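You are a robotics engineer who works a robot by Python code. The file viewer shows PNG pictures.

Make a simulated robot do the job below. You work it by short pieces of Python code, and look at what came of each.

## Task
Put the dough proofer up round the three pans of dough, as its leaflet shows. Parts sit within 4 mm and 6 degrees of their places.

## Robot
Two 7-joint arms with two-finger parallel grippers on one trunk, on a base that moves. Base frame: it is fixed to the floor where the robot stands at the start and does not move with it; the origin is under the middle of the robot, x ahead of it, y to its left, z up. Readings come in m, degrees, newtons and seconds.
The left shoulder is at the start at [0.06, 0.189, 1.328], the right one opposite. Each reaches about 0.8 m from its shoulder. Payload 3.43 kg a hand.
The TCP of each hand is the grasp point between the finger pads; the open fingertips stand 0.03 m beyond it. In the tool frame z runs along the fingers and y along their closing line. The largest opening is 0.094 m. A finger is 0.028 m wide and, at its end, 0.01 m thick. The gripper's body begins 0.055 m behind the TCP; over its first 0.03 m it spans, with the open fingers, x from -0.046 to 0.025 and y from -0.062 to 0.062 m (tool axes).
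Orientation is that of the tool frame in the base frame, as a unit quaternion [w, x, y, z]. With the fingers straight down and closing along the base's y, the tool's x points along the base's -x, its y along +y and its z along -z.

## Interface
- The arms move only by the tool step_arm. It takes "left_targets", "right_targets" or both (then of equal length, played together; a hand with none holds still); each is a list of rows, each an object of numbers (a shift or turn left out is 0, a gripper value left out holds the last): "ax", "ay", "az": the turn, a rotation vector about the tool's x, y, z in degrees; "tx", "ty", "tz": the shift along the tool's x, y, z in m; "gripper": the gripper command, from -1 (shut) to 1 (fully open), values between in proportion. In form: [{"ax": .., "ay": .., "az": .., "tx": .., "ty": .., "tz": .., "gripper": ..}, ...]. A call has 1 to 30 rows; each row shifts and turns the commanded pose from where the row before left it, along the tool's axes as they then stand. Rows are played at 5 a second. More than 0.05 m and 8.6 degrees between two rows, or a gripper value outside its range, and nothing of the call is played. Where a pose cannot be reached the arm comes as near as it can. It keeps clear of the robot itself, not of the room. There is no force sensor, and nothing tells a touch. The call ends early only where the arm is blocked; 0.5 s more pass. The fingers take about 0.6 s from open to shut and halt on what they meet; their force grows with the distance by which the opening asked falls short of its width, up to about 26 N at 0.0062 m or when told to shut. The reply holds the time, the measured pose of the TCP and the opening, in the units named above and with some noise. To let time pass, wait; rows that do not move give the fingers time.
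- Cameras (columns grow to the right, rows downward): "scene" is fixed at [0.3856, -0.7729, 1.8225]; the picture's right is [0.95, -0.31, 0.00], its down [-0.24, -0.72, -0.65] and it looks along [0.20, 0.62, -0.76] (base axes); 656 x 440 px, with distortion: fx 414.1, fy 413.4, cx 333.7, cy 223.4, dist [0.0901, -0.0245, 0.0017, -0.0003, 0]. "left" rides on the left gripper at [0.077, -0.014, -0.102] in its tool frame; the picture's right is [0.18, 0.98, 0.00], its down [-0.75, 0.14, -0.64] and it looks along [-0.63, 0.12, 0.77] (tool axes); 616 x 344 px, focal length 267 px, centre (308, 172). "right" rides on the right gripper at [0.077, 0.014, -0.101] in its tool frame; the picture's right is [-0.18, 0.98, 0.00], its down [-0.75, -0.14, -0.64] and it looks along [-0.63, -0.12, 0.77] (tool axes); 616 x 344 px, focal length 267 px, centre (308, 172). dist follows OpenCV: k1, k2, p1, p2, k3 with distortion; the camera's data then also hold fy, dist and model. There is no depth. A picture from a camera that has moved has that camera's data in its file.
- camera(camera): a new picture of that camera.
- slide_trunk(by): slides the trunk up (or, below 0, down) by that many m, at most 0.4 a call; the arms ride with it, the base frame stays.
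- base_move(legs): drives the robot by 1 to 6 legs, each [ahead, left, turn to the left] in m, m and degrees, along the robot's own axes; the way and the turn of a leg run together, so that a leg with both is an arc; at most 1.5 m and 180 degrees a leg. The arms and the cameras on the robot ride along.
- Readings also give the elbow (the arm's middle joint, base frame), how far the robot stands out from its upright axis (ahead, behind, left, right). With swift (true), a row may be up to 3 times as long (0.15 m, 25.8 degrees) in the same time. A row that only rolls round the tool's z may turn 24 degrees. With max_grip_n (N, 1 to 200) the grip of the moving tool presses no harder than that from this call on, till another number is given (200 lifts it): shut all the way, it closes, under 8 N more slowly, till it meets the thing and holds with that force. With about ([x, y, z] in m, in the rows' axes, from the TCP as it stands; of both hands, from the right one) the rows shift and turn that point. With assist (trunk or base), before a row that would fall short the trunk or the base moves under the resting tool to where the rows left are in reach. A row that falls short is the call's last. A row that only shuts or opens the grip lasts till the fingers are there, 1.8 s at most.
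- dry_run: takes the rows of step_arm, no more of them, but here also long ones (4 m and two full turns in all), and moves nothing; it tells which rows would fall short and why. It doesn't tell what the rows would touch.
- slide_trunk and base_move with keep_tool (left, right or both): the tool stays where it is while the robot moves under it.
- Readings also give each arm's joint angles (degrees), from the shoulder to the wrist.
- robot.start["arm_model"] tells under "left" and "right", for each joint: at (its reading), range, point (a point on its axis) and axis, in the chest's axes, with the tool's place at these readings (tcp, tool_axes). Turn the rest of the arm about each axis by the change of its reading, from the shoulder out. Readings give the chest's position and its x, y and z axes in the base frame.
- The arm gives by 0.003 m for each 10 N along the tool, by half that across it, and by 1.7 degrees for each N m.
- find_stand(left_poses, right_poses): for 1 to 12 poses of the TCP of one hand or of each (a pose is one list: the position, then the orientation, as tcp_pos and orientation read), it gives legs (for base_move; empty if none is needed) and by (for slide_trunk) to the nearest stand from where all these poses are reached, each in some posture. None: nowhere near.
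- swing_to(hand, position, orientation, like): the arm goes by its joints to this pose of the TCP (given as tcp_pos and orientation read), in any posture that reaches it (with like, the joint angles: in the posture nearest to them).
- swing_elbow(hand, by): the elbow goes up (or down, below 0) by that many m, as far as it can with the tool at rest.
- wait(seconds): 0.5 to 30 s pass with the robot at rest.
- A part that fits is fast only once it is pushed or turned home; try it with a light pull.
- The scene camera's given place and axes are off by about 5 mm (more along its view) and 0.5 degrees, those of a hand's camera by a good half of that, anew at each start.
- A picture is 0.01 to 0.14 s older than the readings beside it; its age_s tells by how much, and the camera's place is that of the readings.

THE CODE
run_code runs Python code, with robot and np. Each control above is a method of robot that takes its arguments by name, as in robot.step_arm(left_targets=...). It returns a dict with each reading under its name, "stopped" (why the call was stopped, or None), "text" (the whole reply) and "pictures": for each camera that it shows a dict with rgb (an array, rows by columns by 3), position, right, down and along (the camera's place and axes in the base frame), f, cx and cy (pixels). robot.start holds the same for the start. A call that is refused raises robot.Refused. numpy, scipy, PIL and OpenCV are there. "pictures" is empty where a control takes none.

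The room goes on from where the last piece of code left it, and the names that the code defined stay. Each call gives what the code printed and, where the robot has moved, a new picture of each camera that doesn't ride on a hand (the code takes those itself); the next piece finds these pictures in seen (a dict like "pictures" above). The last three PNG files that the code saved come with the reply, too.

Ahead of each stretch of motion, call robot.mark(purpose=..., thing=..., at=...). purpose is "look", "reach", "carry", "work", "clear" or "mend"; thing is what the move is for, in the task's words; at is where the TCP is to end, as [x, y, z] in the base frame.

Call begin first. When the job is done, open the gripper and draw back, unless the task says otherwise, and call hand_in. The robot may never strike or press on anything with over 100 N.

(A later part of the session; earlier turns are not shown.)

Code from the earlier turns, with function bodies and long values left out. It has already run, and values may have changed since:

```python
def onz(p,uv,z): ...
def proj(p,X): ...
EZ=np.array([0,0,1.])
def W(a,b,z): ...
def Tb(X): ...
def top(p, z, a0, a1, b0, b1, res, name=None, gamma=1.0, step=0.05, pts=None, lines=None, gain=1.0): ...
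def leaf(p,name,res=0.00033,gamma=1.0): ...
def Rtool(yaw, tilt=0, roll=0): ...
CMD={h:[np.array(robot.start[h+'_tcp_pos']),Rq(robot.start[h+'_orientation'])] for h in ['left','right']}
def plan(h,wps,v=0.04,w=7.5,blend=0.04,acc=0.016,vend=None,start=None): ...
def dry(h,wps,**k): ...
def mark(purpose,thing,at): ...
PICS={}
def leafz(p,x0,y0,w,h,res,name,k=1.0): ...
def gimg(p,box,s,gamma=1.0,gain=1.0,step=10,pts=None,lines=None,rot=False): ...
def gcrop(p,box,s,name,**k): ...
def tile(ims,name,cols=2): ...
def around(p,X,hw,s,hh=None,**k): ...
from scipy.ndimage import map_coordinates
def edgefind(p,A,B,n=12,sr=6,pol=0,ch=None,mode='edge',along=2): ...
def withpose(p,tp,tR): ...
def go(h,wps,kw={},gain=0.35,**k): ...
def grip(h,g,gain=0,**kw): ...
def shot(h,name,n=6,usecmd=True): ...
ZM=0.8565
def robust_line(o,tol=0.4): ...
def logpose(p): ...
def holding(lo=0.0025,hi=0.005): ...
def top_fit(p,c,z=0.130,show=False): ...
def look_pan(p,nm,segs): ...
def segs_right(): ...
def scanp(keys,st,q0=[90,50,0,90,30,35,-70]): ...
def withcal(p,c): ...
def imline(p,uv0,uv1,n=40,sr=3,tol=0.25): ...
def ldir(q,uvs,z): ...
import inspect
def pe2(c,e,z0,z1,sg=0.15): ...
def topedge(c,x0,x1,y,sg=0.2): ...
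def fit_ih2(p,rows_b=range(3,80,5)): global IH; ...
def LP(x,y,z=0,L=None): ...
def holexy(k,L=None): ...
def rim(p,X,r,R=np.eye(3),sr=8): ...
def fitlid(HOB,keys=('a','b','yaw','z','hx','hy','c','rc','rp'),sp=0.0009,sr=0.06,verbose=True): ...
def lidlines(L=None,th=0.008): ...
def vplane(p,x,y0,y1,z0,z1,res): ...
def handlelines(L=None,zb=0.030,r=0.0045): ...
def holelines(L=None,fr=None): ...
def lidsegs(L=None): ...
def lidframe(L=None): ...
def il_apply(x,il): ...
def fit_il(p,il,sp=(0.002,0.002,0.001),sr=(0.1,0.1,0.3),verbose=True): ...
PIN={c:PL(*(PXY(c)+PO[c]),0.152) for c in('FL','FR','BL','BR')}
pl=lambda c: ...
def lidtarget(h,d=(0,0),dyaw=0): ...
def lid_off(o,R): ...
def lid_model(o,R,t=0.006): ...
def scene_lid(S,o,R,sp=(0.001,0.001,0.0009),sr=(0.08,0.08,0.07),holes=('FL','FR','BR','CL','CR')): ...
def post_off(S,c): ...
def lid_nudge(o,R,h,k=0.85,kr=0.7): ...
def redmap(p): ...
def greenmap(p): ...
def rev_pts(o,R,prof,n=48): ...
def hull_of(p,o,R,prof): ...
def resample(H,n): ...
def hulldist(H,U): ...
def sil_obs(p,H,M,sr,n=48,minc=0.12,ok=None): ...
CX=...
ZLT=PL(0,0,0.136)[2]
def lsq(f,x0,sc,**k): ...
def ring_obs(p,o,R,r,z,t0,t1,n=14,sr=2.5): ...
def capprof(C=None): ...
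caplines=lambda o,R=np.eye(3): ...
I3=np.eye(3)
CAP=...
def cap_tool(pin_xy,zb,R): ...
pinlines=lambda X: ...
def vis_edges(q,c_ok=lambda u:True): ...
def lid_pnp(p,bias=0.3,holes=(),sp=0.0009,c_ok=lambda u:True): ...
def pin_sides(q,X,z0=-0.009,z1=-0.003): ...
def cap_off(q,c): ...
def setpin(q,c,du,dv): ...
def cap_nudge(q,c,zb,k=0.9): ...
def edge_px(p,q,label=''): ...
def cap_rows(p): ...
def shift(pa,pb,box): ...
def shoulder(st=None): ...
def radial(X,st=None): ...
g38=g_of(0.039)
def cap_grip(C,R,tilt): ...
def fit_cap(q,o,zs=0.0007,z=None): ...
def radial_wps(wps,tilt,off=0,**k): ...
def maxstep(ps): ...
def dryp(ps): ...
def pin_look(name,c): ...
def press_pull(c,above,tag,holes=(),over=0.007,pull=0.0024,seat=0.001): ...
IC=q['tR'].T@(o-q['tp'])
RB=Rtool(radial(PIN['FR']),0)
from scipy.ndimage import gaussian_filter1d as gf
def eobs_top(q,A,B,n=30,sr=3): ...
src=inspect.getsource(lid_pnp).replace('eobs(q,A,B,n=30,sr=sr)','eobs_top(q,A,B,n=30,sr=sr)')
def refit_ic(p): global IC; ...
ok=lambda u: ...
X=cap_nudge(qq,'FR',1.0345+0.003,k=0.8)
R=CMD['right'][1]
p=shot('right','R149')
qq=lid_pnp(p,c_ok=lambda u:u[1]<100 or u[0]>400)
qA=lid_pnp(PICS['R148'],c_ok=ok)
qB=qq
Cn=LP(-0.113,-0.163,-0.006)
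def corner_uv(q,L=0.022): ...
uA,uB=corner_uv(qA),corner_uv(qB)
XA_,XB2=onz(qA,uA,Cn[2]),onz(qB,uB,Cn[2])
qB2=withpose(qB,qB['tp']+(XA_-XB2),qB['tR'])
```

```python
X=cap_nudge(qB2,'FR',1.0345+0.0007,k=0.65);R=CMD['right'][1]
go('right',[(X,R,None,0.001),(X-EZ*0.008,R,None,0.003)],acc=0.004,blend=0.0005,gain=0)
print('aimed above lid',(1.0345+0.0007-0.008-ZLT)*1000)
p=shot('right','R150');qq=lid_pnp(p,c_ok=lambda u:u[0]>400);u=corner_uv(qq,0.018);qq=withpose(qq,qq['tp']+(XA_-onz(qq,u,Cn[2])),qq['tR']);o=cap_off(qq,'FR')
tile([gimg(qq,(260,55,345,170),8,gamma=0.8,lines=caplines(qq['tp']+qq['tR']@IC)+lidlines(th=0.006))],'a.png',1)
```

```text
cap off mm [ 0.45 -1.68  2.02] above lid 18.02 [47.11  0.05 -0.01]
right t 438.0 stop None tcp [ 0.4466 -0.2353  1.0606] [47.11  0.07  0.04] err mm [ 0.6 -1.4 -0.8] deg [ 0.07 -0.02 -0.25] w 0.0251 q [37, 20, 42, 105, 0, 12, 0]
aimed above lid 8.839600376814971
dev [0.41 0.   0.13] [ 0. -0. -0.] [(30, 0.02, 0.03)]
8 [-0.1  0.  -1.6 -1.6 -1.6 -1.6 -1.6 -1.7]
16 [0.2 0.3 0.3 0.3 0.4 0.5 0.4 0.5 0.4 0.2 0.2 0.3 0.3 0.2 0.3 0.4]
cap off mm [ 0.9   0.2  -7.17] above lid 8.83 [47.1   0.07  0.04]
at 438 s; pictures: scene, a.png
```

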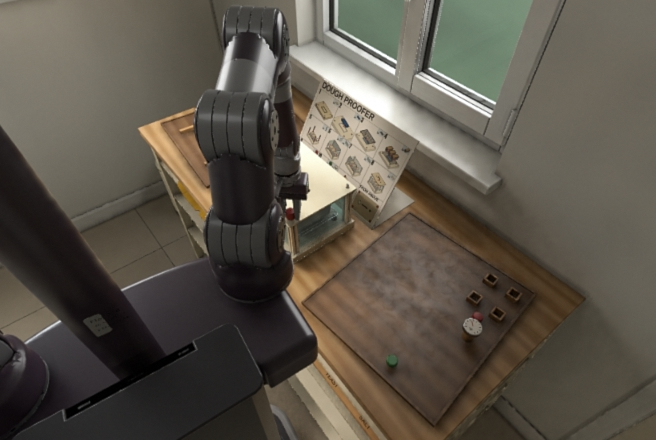

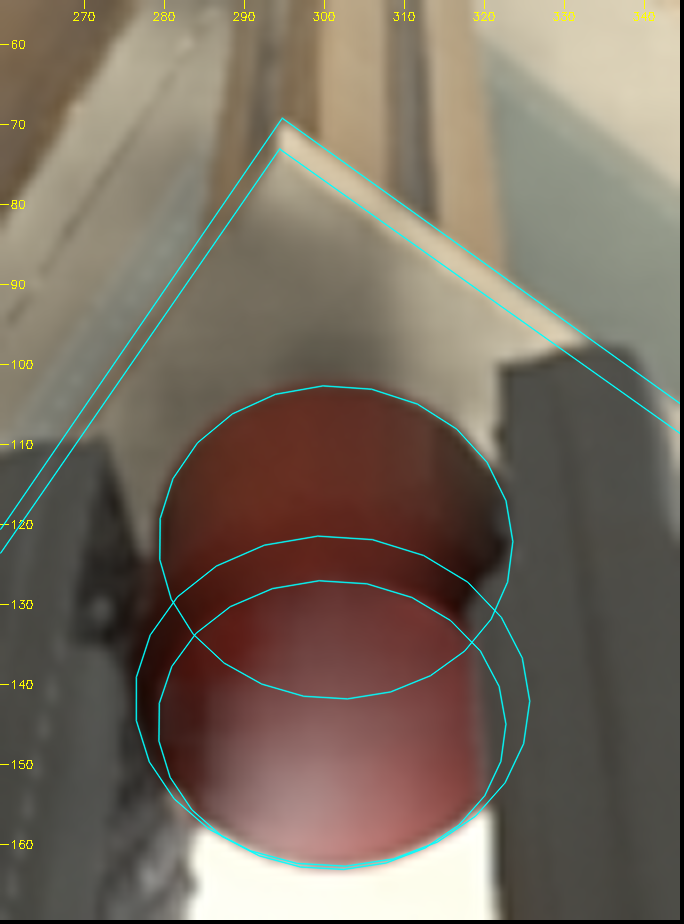

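```python
mark('work','red cap',cap_tool(PIN['FR'],ZLT,RB))
qa,pb=press_pull('FR',0.0090,'R151',seat=0.0006,pull=0.0022)
print('corner shift px',shift(PICS['R151a'],pb,(290,74,322,96)),'per mm',(proj(qa,Cn-EZ*0.001)[0]-proj(qa,Cn)[0]).round(2),'plate shift',shift(PICS['R151a'],pb,(330,40,400,90)))
```

```text
right t 439.4 stop None tcp [ 0.4468 -0.236   1.051 ] [47.11  0.1   0.13] err mm [ 0.8 -2.1  4.9] deg [ 0.16  0.02 -0.24] w 0.0251 q [37, 22, 43, 104, 1, 11, -1]
dev [-0.21 -0.   -0.07] [-0.  0.  0.] [(30, -0.01, 0.02)]
cap off mm [  0.07  -1.71 -17.03] above lid -1.03 [47.11  0.1   0.13]
pressed [3.65]
right t 440.5 stop None tcp [ 0.4468 -0.2357  1.0535] [47.16 -0.03  0.14] err mm [ 0.8 -1.8 -1.8] deg [ 0.07  0.13 -0.2 ] w 0.0251 q [37, 21, 43, 105, 1, 11, -1]
pulled [4.23]
hand rose by reading 2.5
corner shift px [0.07 0.32] per mm [ 0.04 -0.7 ] plate shift [ 0.12 -0.28]
at 441 s; pictures: scene, a.png
```

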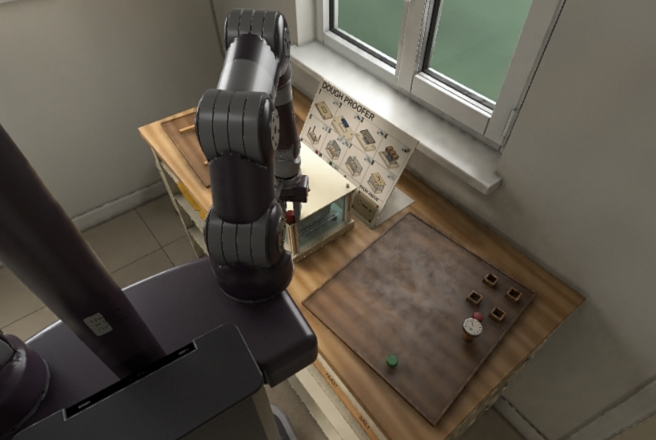

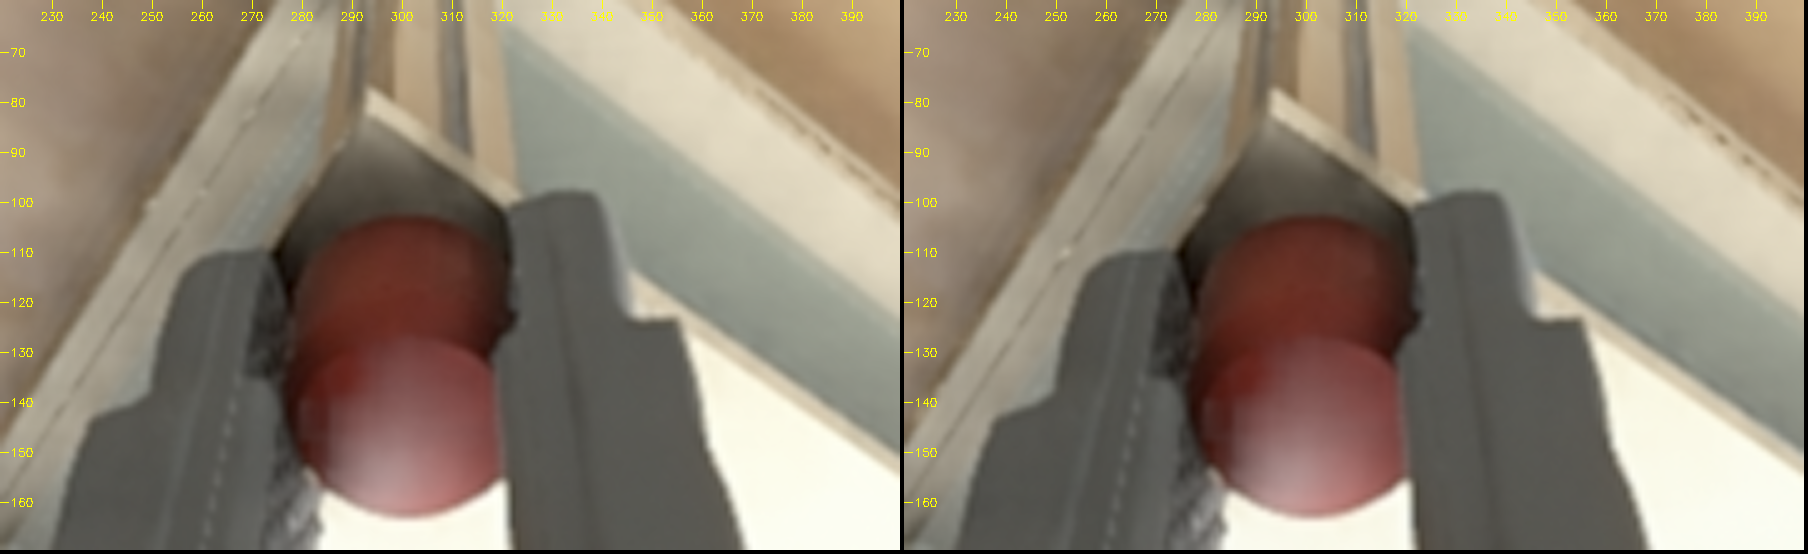

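```python
X,R=CMD['right']
go('right',[(X-EZ*0.0045,R,None,0.003)],acc=0.004,gain=0)
qA=withpose(PICS['R131'],*logpose(PICS['R131']));q59=withpose(PICS['R59'],*logpose(PICS['R59']));S=PICS['S130']
def whitemap(p): im=p['rgb'].astype(np.float32);return im[...,2]/150
TH_=dict(r=0.0225,t=0.010);To=W(0.632,-0.70,0.925)
for sr in(4,3,2.5,2.5):
    OB=[(pp,sil_obs(pp,hull_of(pp,To,I3,[(TH_['r'],0)]),whitemap(pp),sr,minc=0.25,ok=(lambda u:u[0]>314) if pp is q59 else None)) for pp in(qA,q59,S)]
    x,sd=lsq(lambda x:np.concatenate([hulldist(hull_of(pp,x[:3],I3,[(x[3],0)]),U)/0.3/np.sqrt(len(U)/12) for pp,U in OB]),np.r_[To,TH_['r']],[0.001]*4,loss='soft_l1');To=x[:3];TH_['r']=x[3]
print(Tb(To),TH_,sd*1000,[len(U) for pp,U in OB])
tl=lambda o,prof:[list(rev_pts(o,I3,[pr],24))+[rev_pts(o,I3,[pr],24)[0]] for pr in prof]
ls=tl(To,[(TH_['r'],0),(TH_['r'],-0.01),(0.013,ZM-To[2])])
tile([around(qA,To-EZ*0.02,36,12,gamma=0.7),around(qA,To-EZ*0.02,36,12,gamma=0.7,lines=ls)],'a.png')
fo=[[(0.6933+dx,-0.6837+s*dy) for dx,dy in[(-0.014,0.0195),(0.014,0.0195),(0.014,0.032),(-0.014,0.032),(-0.014,0.0195)]] for s in(-1,1)]
tile([top(pp,0.877,0.6,0.78,-0.76,-0.6,0.00025,gamma=0.7,lines=fo,step=0.02) for pp in(qA,S)],'b.png')
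```

```text
right t 441.1 stop None tcp [ 0.4466 -0.2339  1.0509] [47.14 -0.07  0.06] err mm [0.6 0.  0.1] deg [-0.01  0.09 -0.22] w 0.0251 q [37, 22, 43, 104, 0, 11, -1]
[ 0.639  -0.6976  0.9126] {'r': np.float64(0.02177066187975325), 't': 0.01} [0.2685 0.1647 0.3369 0.1298] [48, 30, 48]
at 441 s; pictures: scene, a.png, b.png
```

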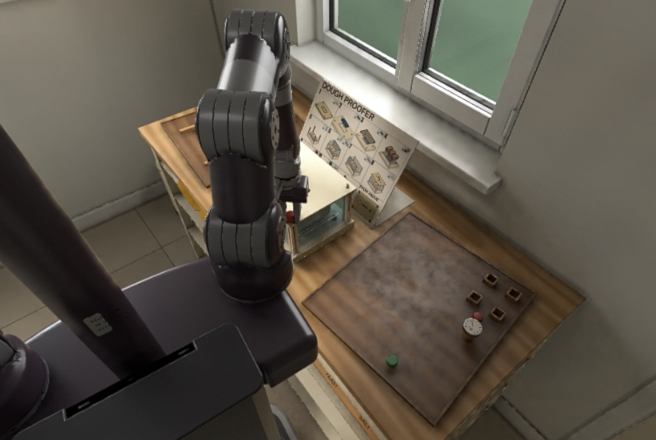

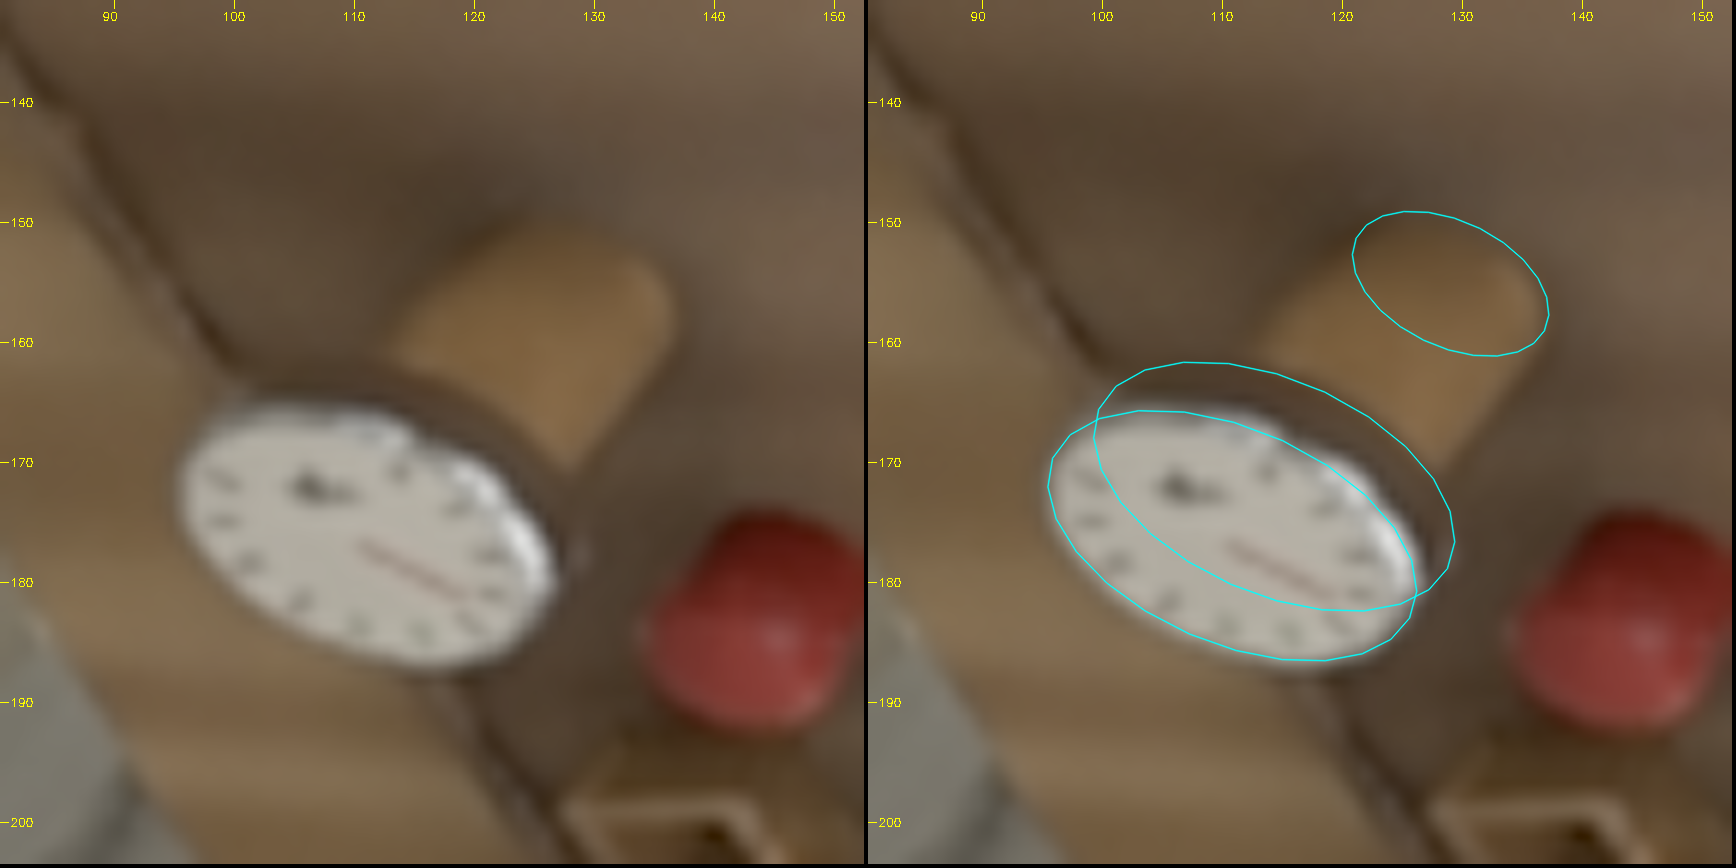

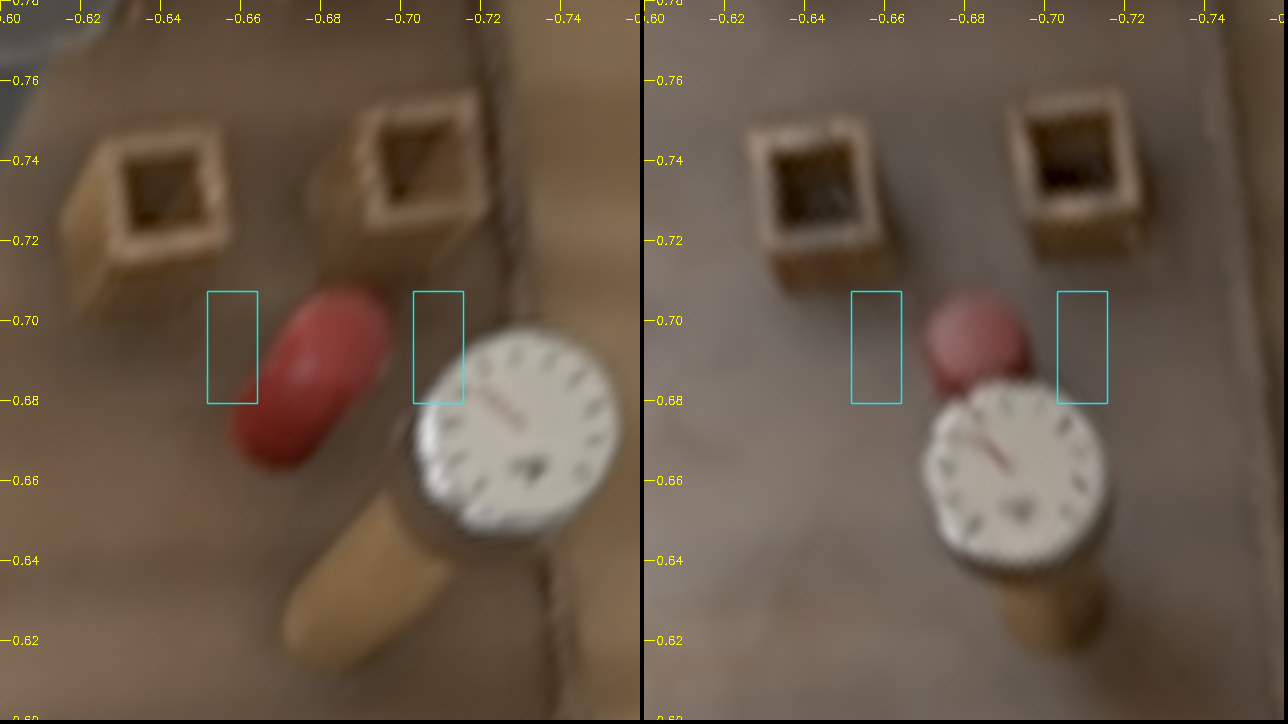

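```python
X,R=CMD['right']
RC4=Rtool(4,0);XC4=CX['C4']+EZ*0.033
V=W(0.52,-0.37,1.095)
wps=[(np.r_[X[:2],1.088],R,None,0.02),(V,Rtool(30,0),None,0.04),(XC4+EZ*0.085,RC4,None,0.04),(XC4,RC4,None,0.015)]
bl=[0.015,0.06,0.025];dry('right',wps,blend=bl);print([Tb(P_).round(3).tolist() for P_,R_,g in plan('right',wps,blend=bl)])
mark('clear','red cap',wps[0][0]);grip('right',g38)
mark('reach','red cap',XC4)
go('right',wps,blend=bl)
p=shot('right','R152');q=withpose(p,*logpose(p))
gcrop(q,(100,0,520,220),4.3,'b.png',gamma=0.7,lines=caplines(CX['C4'])+ls)
```

```text
22 rows; every row is in reach
[[0.446, -0.234, 1.062], [0.447, -0.235, 1.081], [0.458, -0.255, 1.089], [0.476, -0.289, 1.091], [0.495, -0.324, 1.093], [0.514, -0.359, 1.091], [0.533, -0.393, 1.084], [0.551, -0.427, 1.073], [0.57, -0.46, 1.061], [0.588, -0.493, 1.048], [0.606, -0.526, 1.035], [0.624, -0.559, 1.022], [0.643, -0.592, 1.01], [0.661, -0.625, 0.997], [0.679, -0.657, 0.985], [0.69, -0.677, 0.972], [0.693, -0.683, 0.959], [0.693, -0.684, 0.944], [0.693, -0.684, 0.929], [0.693, -0.684, 0.914], [0.693, -0.684, 0.899], [0.693, -0.684, 0.89]]
right t 441.8 stop None tcp [ 0.4459 -0.2359  1.0494] [47.24 -0.01 -0.01] err mm [-0.1 -2.  -1.4] deg [-0.02 -0.   -0.11] w 0.039 q [37, 22, 43, 104, 0, 11, 0]
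right t 447.2 stop None tcp [ 0.6937 -0.6853  0.8875] [ 3.8  -0.1   0.12] err mm [ 0.4 -1.5 -2. ] deg [ 0.11  0.11 -0.2 ] w 0.0392 q [111, 86, 14, 40, 0, 40, -30]
at 447 s; pictures: scene, b.png
```

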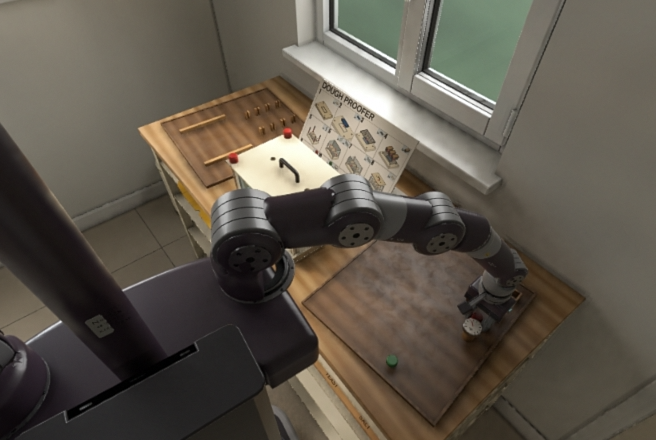

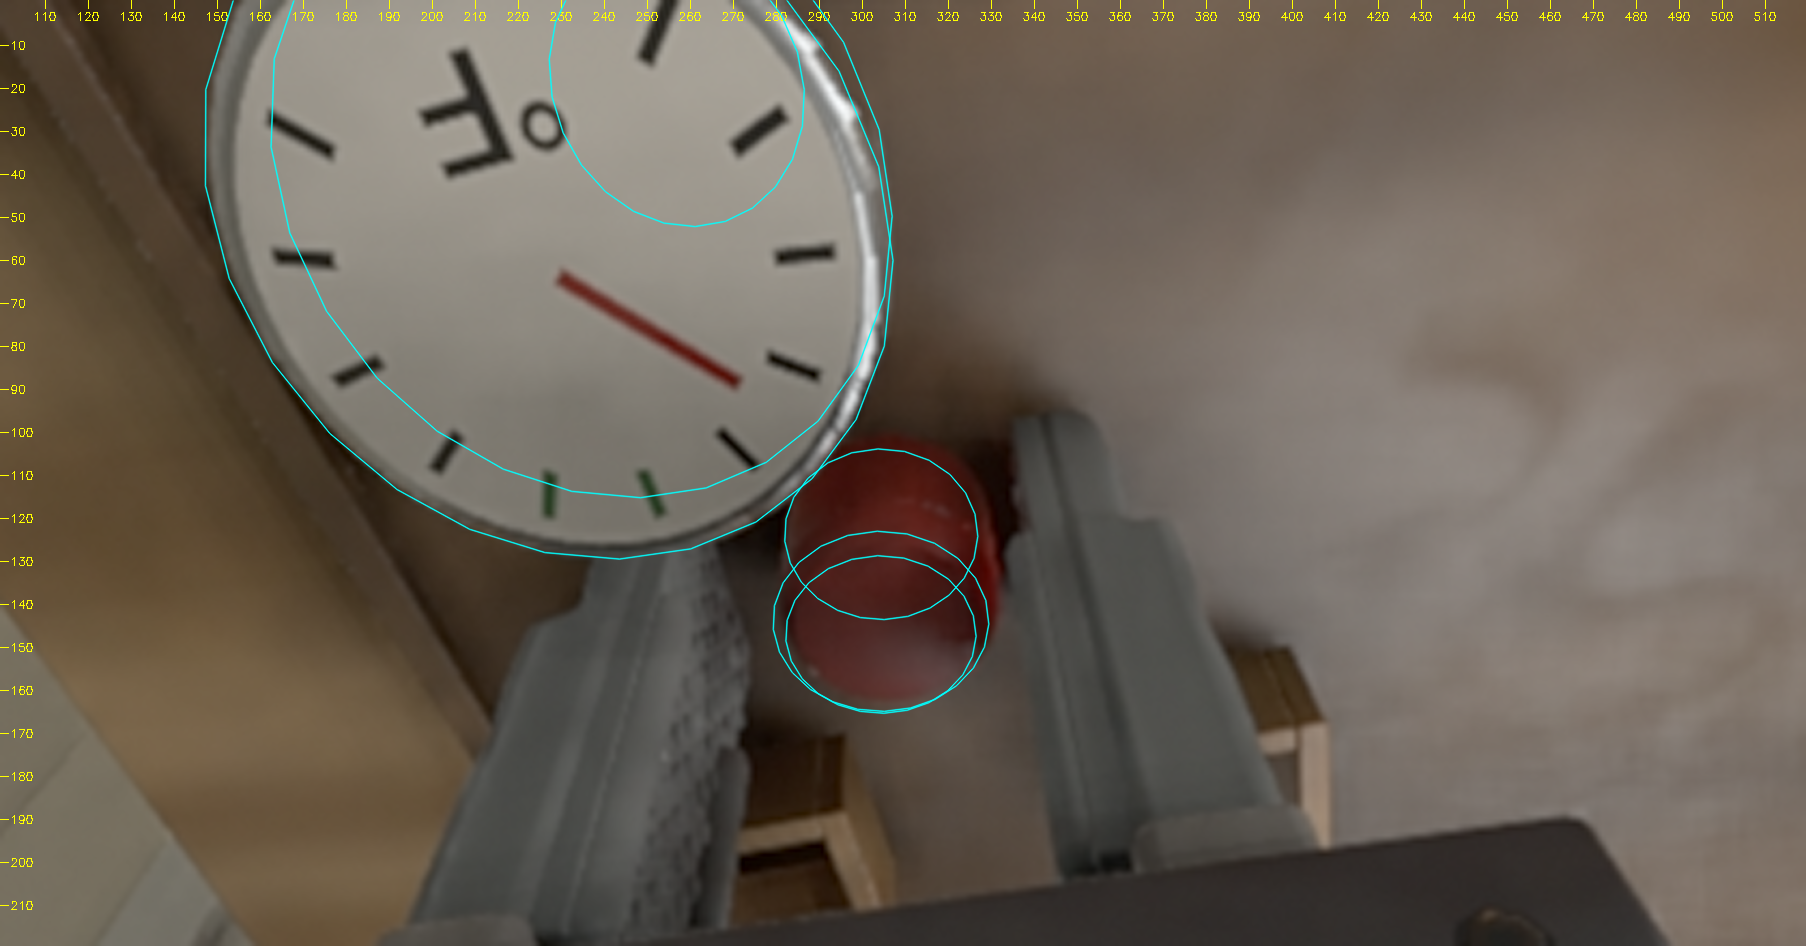

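```python
o=fit_cap(q,CX['C4']+W(-0.001,0.001,0));IC=q['tR'].T@(o-q['tp']);IC[1]=0
grip('right',-1);holding(0.02,0.028)
RB=Rtool(radial(PIN['BR']),0);XH=cap_tool(PIN['BR'],1.0345+0.027,RB);X,R=CMD['right']
V=W(0.655,-0.37,1.10)
wps=[(X+EZ*0.085,R,None,0.02),(V,Rtool(20,0),None,0.04),(XH,RB,None,0.03)]
dry('right',wps,blend=[0.025,0.06])
mark('carry','red cap',cap_tool(PIN['BR'],ZLT,RB))
go('right',wps,blend=[0.025,0.06]);holding(0.02,0.028)
p=shot('right','R153');refit_ic(p);qq=lid_pnp(p,holes=('CR',));c='BR';print(pin_sides(qq,PIN[c]),proj(qq,PIN[c]));cap_off(qq,c)
tile([around(qq,PIN[c]-EZ*0.008,16,22),around(qq,PIN[c]-EZ*0.008,16,22,lines=pinlines(PIN[c]))],'a.png')
gcrop(qq,(0,0,616,260),3,'b.png',lines=lidlines(th=0.006)+caplines(qq['tp']+qq['tR']@IC))
```

```text
cap [ 0.6916 -0.6824  0.8566] sd [0.21 0.08 0.35] 59 10 0.95 in tool [ 1.87  2.98 30.91]
right t 447.8 stop None tcp [ 0.6937 -0.6852  0.8875] [ 3.79 -0.13  0.13] err mm [ 0.2 -0.4 -0.6] deg [ 0.11  0.13 -0.19] w 0.0247 q [111, 86, 14, 40, 0, 40, -30]
19 rows; every row is in reach
right t 452.8 stop None tcp [ 0.6371 -0.2344  1.0938] [29.13  0.02  0.04] err mm [-0.8 -0.6  1.4] deg [ 0.05  0.01 -0.32] w 0.0247 q [55, 39, 26, 76, 0, 39, 0]
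IC [ 1.97 -0.16 30.91] 14 8 11 1.51
dev [0.29 1.39 0.18] [ 0.02 -0.   -0.  ] [(30, -0.03, 0.13), (24, 0.09, 0.18)]
(array([-0.0047,  0.0037]), array([ 0.5909, -0.8068,  0.    ])) [[300.3277 100.9695]]
cap off mm [-0.5   0.65 28.7 ] above lid 44.7 [29.13  0.03  0.06]
at 453 s; pictures: scene, a.png, b.png
```

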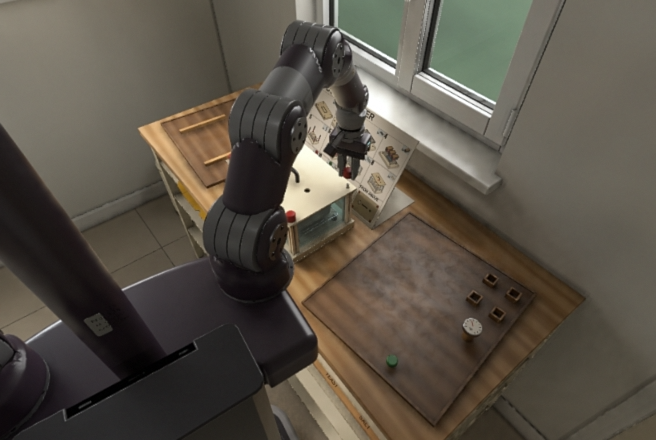

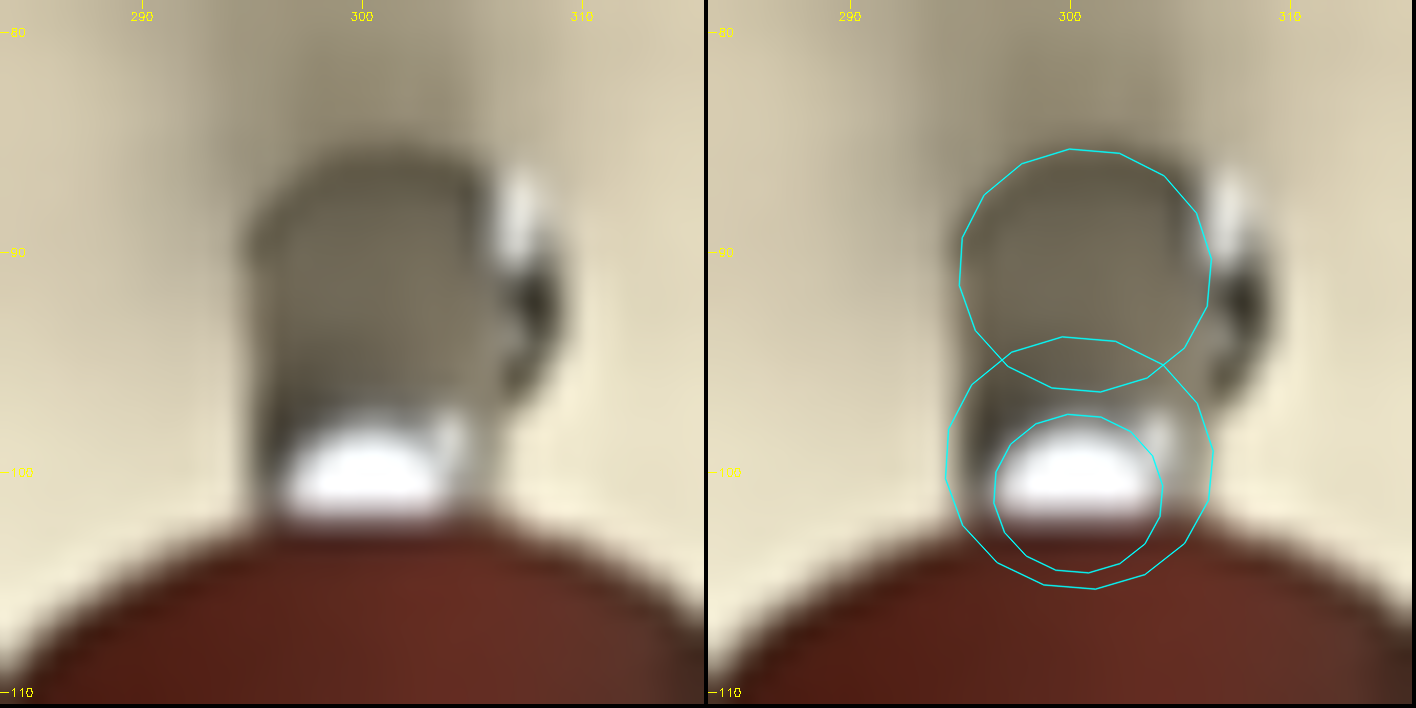

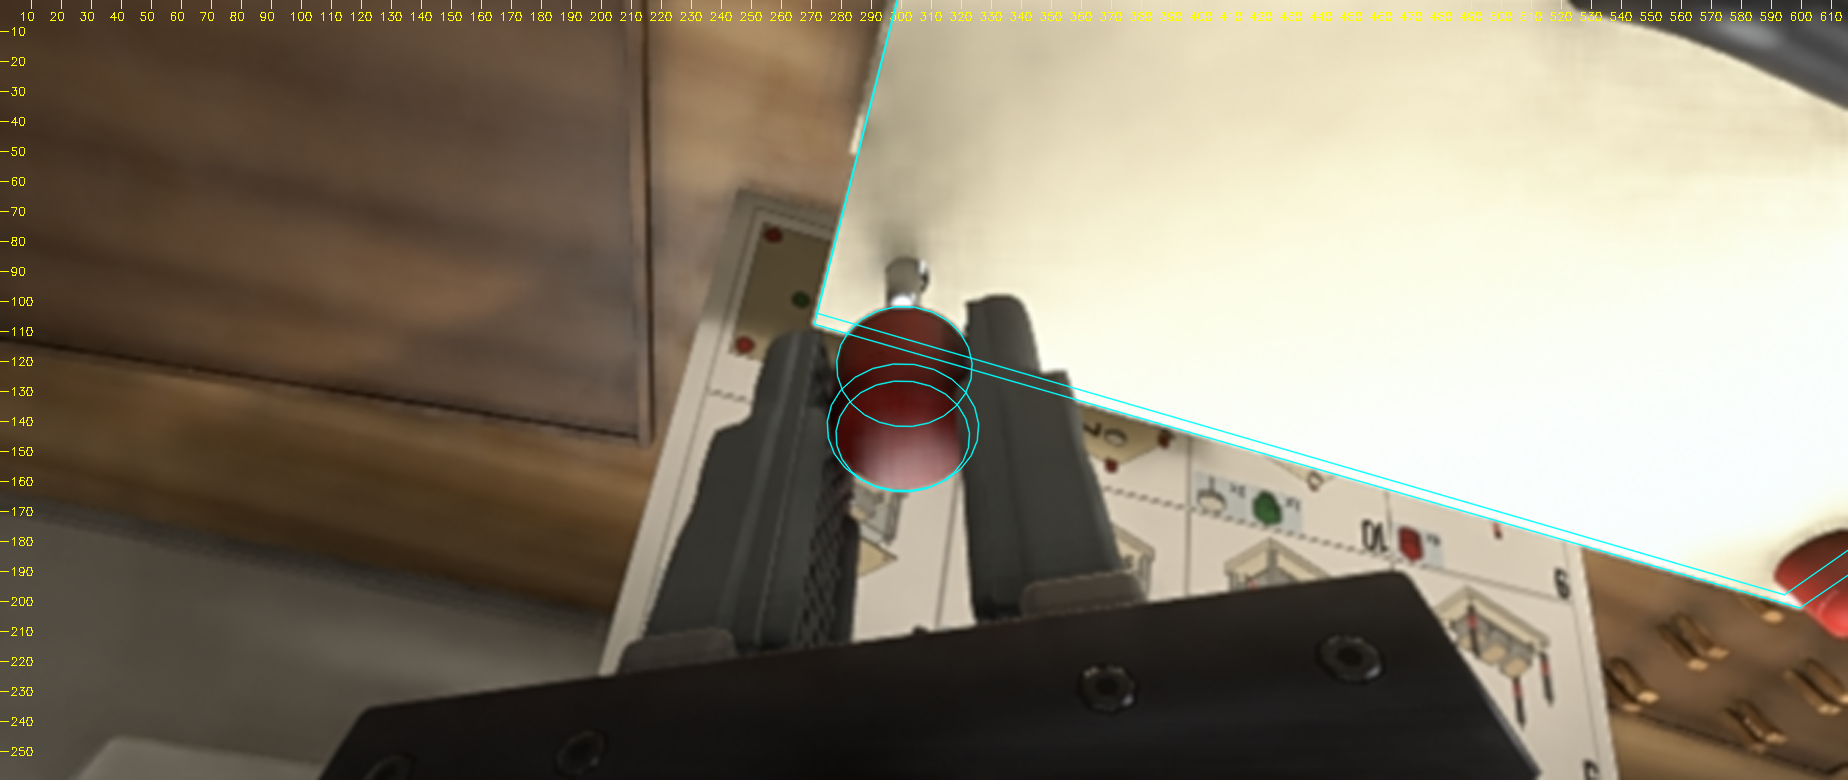

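```python
def refit_ic3(p,z0,zs=0.0008):
    global IC
    q=withpose(p,*logpose(p))
    for sr in(4,2.5):
        o=q['tp']+q['tR']@IC;A=ring_obs(q,o,I3,CAP['r'],0,-55,55,n=14,sr=sr);B=ring_obs(q,o,I3,CAP['r'],CAP['h1'],150,210,n=8,sr=sr)
        U=np.vstack([x for x in(A,B) if len(x)])
        f=lambda x:np.r_[hulldist(hull_of(q,q['tp']+q['tR']@x,I3,capprof()),U)/0.5,x[1]/0.0002,(x[2]-z0)/zs]
        IC,sd=lsq(f,IC,[0.001]*3,loss='soft_l1')
    print('IC',(IC*1000).round(2),(sd*1000).round(2),len(A),len(B),round(float(np.std(f(IC))),2))
IC4=IC.copy()
for n,z in(('R134',0.0326),('R148',0.0333),('R153',0.0325)): IC=np.array([0.0005,0,z]);refit_ic3(PICS[n],z)
PIN['BR']=onz(qq,np.array([300.6,101.4]),PIN['BR'][2]);cap_off(qq,'BR')
tile([gimg(qq,(260,80,345,170),9,gamma=0.7),gimg(qq,(260,80,345,170),9,gamma=0.7,lines=pinlines(PIN['BR'])+caplines(qq['tp']+qq['tR']@IC))],'a.png')
```

```text
IC [-0.09 -0.18 33.5 ] [0.27 0.13 0.46] 14 8 0.39
IC [ 0.12 -0.28 33.51] [0.25 0.14 0.42] 14 8 0.36
IC [ 1.46 -0.18 31.78] [0.32 0.14 0.62] 14 8 1.26
cap off mm [-0.27  0.63 27.83] above lid 43.83 [29.13  0.03  0.06]
at 453 s; pictures: a.png
```

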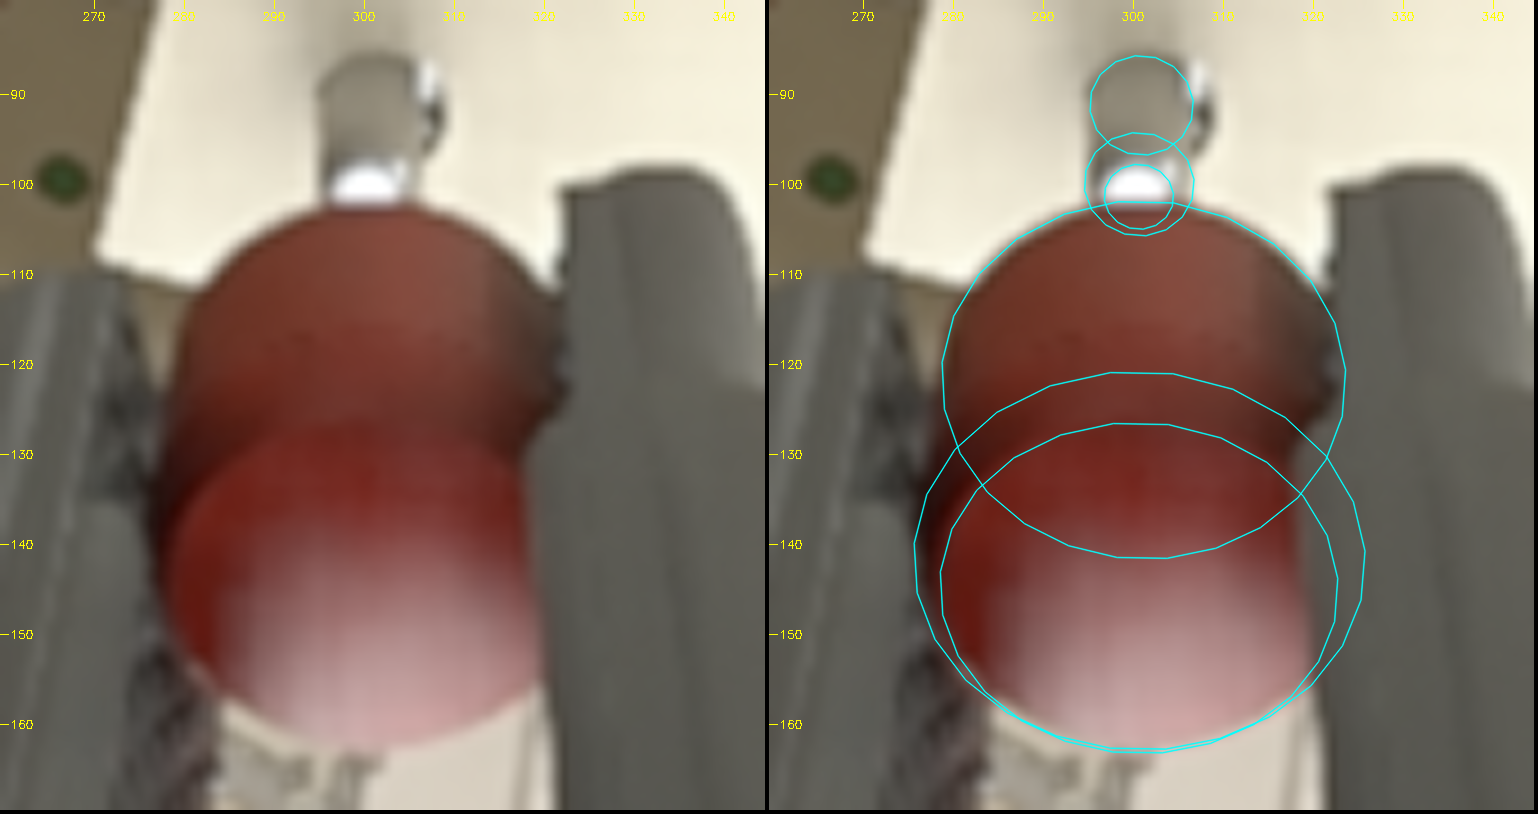

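```python
IC=np.array([0.00085,-0.0002,0.0326])
X=cap_nudge(qq,'BR',1.0345+0.003,k=0.5);R=CMD['right'][1]
go('right',[(X,R,None,0.007)],acc=0.004,gain=0)
p=shot('right','R154');qq=lid_pnp(p);cap_off(qq,'BR')
tile([gimg(qq,(255,70,345,170),8,gamma=0.8),gimg(qq,(255,70,345,170),8,gamma=0.8,lines=pinlines(PIN['BR'])+caplines(qq['tp']+qq['tR']@IC)+lidlines()[:1])],'a.png')
```

```text
cap off mm [ 0.27  0.91 27.01] above lid 43.01 [29.13  0.03  0.06]
right t 454.1 stop None tcp [ 0.6375 -0.2351  1.0697] [29.03  0.05  0.08] err mm [ 0.2 -0.5  0.3] deg [ 0.08 -0.   -0.41] w 0.0247 q [55, 42, 27, 74, 0, 36, 0]
dev [0.24 1.62 0.19] [ 0.   -0.    0.03] [(30, -0.01, 0.06), (7, 0.1, 0.13)]
cap off mm [0.56 0.43 2.95] above lid 18.95 [29.06  0.05  0.08]
at 454 s; pictures: scene, a.png
```

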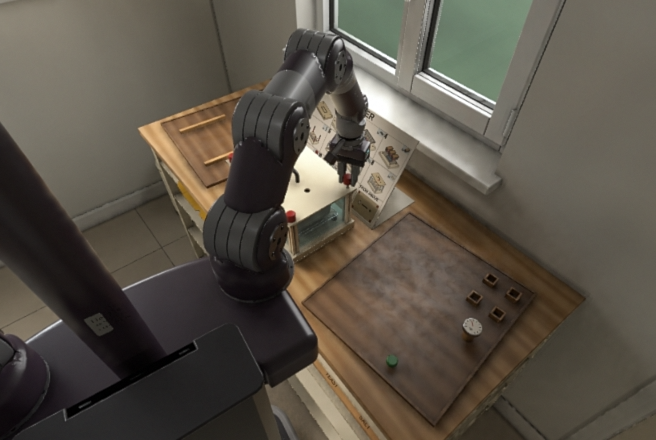

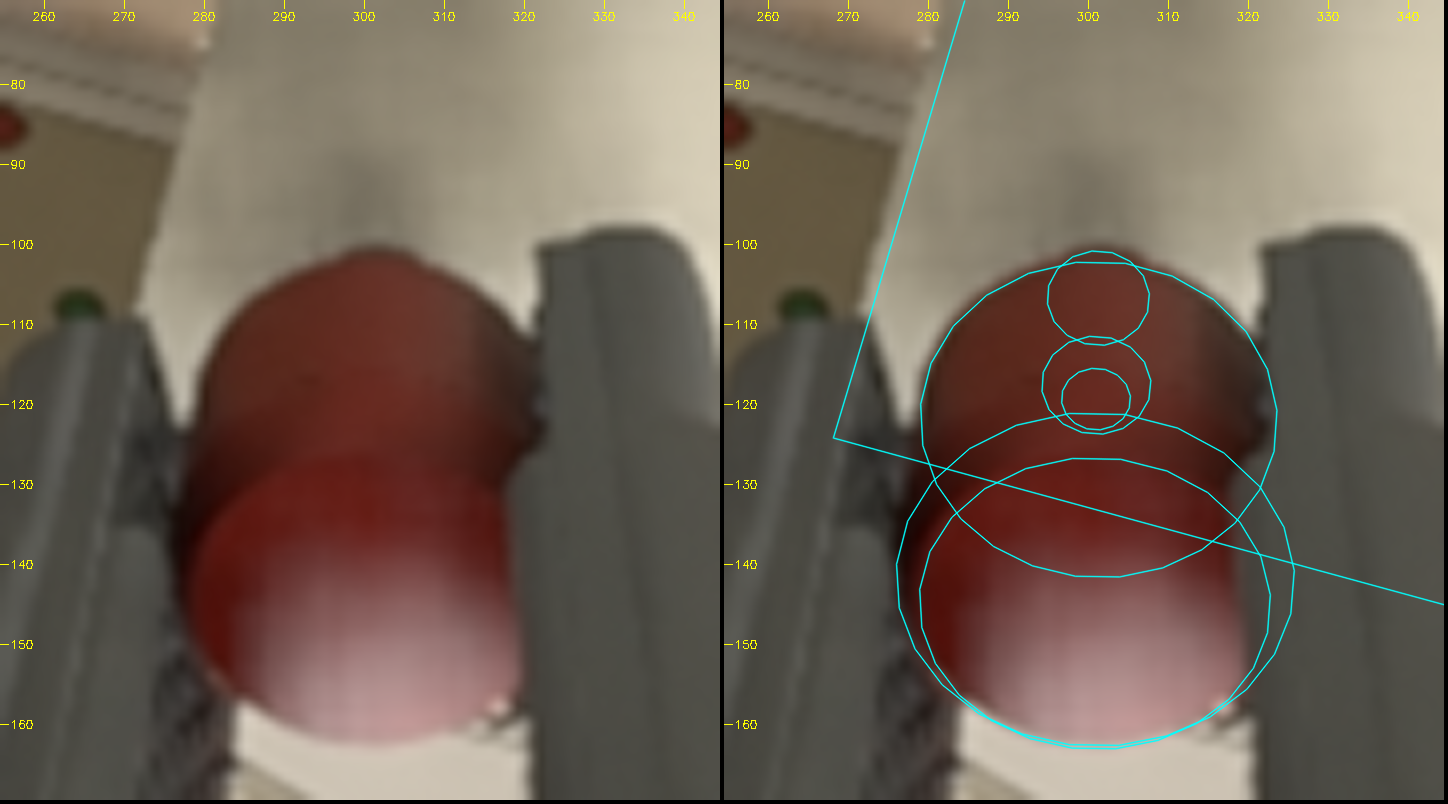

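```python
X=cap_nudge(qq,'BR',1.0345+0.001,k=0.4);R=CMD['right'][1]
go('right',[(X,R,None,0.002),(X-EZ*0.008,R,None,0.003)],acc=0.004,blend=0.0005,gain=0)
aim=(1.0345+0.001-0.008-ZLT);print('aimed above lid',aim*1000)
p=shot('right','R155');qq=lid_pnp(p);o=cap_off(qq,'BR');ab=o[2]-ZLT
assert abs(ab-aim)<0.0022
mark('work','red cap',cap_tool(PIN['BR'],ZLT,RB))
qa,pb=press_pull('BR',(ab+aim)/2,'R156',seat=0.0003,pull=0.0022)
```

```text
cap off mm [0.56 0.43 2.95] above lid 18.95 [29.06  0.05  0.08]
right t 455.1 stop None tcp [ 0.638  -0.2345  1.0603] [29.09 -0.07  0.03] err mm [0.9 0.3 0.6] deg [-0.02  0.07 -0.35] w 0.0247 q [55, 43, 28, 74, 0, 35, 0]
aimed above lid 9.139600376814938
dev [-0.13  2.74 -0.04] [ 0.01  0.   -0.01] [(30, 0.0, 0.03), (18, 0.05, 0.15)]
cap off mm [ 0.67  2.07 -6.72] above lid 9.28 [29.08 -0.06  0.04]
right t 456.6 stop None tcp [ 0.6371 -0.2345  1.051 ] [29.6  -0.09  0.04] err mm [0.1 0.3 7.3] deg [-0.02  0.1   0.15] w 0.0247 q [55, 45, 28, 72, 0, 35, 0]
dev [-0.    0.64  0.02] [ 0.    0.   -0.01] [(9, -0.01, 0.2)]
cap off mm [ -0.09  -0.02 -15.9 ] above lid 0.1 [29.58 -0.09  0.04]
pressed [-0.93]
right t 457.6 stop None tcp [ 0.6379 -0.2342  1.051 ] [29.61 -0.21  0.03] err mm [ 0.9  0.6 -2. ] deg [-0.09  0.2   0.16] w 0.0247 q [55, 45, 28, 73, 0, 35, 0]
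pulled [-1.21]
hand rose by reading 0.1
at 458 s; pictures: scene, a.png
```

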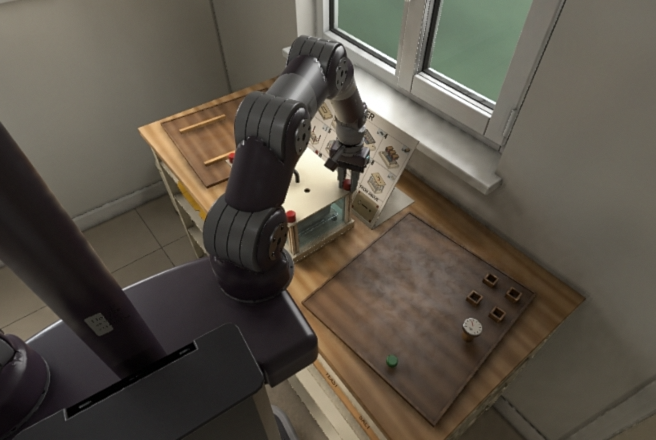

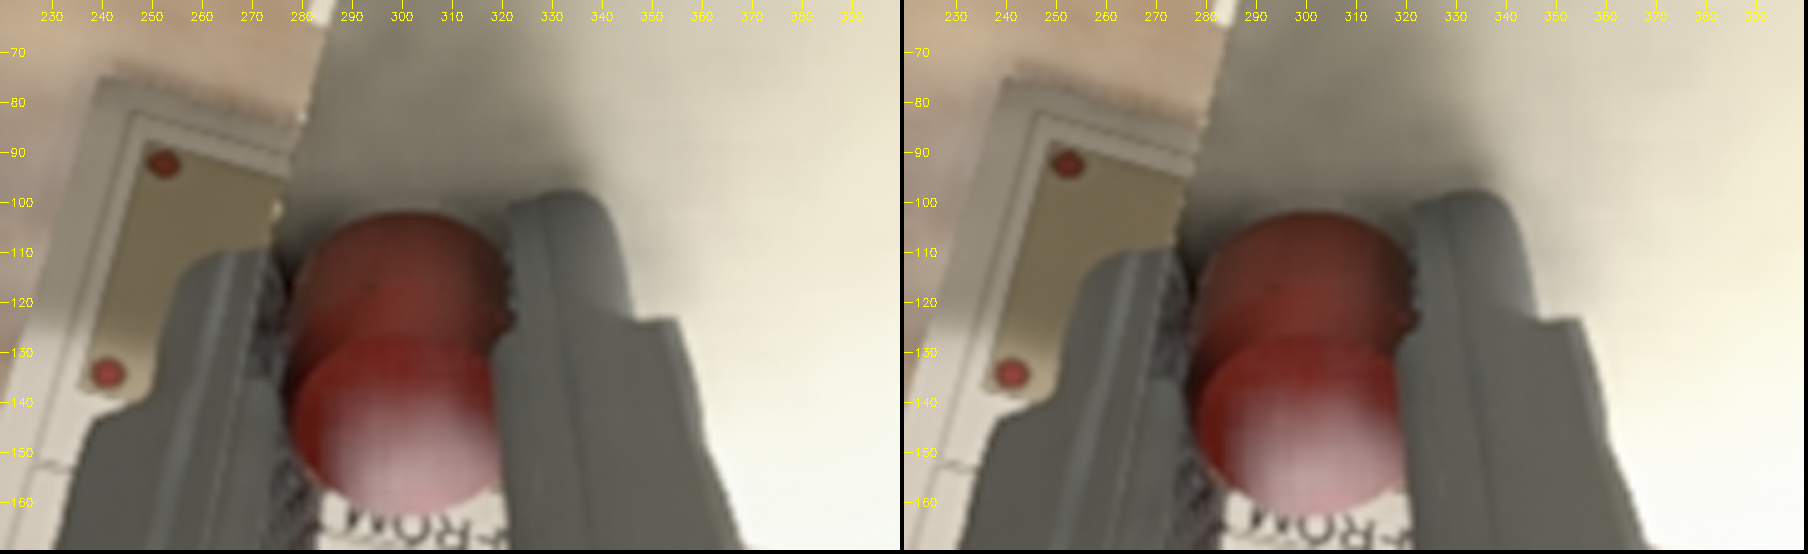

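```python
qB=withpose(PICS['R141'],*logpose(PICS['R141']));q0_=PICS['R0']
PG=dict(r=0.0125,t=0.010);Go=W(0.446,-0.634,0.880)
gprof=lambda P=None:[((P or PG)['r'],-(P or PG)['t']),((P or PG)['r'],-0.001),((P or PG)['r']-0.001,0)]
for sr in(5,3,2.5,2.5):
    OB=[(pp,sil_obs(pp,hull_of(pp,Go,I3,gprof()),greenmap(pp),min(sr,3) if pp is S else sr,minc=0.1,ok=(lambda u:u[1]<109 or u[0]>270) if pp is qB else None)) for pp in(qA,qB,S)]
    x,sd=lsq(lambda x:np.concatenate([hulldist(hull_of(pp,x[:3],I3,gprof(dict(r=x[3],t=x[4]))),U)/0.3/np.sqrt(len(U)/12) for pp,U in OB]),np.r_[Go,PG['r'],PG['t']],[0.001]*5,loss='soft_l1');Go=x[:3];PG.update(r=x[3],t=x[4])
print(Tb(Go),PG,sd*1000,[len(U) for pp,U in OB])
lg=tl(Go,gprof()+[(0.0075,ZM-Go[2])])
tile([around(pp,Go-EZ*0.008,hw,sc,gamma=0.7,lines=l_) for l_ in(None,lg) for pp,hw,sc in((qA,22,10),(qB,22,10),(q0_,11,20),(S,11,20))],'a.png',4)
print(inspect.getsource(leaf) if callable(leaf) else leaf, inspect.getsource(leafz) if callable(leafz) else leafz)
Xl=W(0.715,-0.235,0.897);L=[]
for n,p in PICS.items():
    if p['cam']=='scene' or 'tp' not in p: continue
    d=Xl-p['position'];u=proj(p,Xl)[0]
    if d@p['along']>0.02 and 20<u[0]<596 and 10<u[1]<200: L.append((round(float(np.linalg.norm(d)),2),n,u.round(0).tolist()))
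print(sorted(L)[:30])
```

```text
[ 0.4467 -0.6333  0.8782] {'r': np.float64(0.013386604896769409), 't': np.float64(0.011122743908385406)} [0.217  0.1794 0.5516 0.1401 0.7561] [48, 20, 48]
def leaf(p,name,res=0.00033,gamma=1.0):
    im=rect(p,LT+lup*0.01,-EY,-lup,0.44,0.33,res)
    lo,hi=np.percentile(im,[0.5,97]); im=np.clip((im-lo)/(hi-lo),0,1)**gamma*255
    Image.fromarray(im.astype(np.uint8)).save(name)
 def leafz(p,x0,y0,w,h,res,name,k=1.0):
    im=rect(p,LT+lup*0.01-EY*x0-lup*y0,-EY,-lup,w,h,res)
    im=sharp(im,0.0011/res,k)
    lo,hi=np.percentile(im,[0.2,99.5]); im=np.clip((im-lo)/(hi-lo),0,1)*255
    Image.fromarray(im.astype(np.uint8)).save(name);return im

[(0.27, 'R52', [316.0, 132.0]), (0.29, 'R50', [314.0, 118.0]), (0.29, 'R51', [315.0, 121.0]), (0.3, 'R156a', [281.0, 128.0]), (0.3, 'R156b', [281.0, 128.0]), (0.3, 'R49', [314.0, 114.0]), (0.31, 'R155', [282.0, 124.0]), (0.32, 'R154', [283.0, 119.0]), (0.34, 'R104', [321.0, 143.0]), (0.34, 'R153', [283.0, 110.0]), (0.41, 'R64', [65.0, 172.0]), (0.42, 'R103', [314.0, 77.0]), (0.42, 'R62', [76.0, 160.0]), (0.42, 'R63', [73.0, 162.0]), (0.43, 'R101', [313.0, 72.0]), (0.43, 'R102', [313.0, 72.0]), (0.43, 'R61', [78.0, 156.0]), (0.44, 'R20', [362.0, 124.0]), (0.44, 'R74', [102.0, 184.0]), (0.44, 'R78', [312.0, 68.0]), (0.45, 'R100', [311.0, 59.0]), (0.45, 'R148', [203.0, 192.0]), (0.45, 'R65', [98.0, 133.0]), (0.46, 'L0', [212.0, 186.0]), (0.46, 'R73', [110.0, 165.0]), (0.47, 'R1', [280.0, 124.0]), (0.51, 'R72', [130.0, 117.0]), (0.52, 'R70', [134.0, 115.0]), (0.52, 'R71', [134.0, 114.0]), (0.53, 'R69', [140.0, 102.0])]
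at 458 s; pictures: a.png
```

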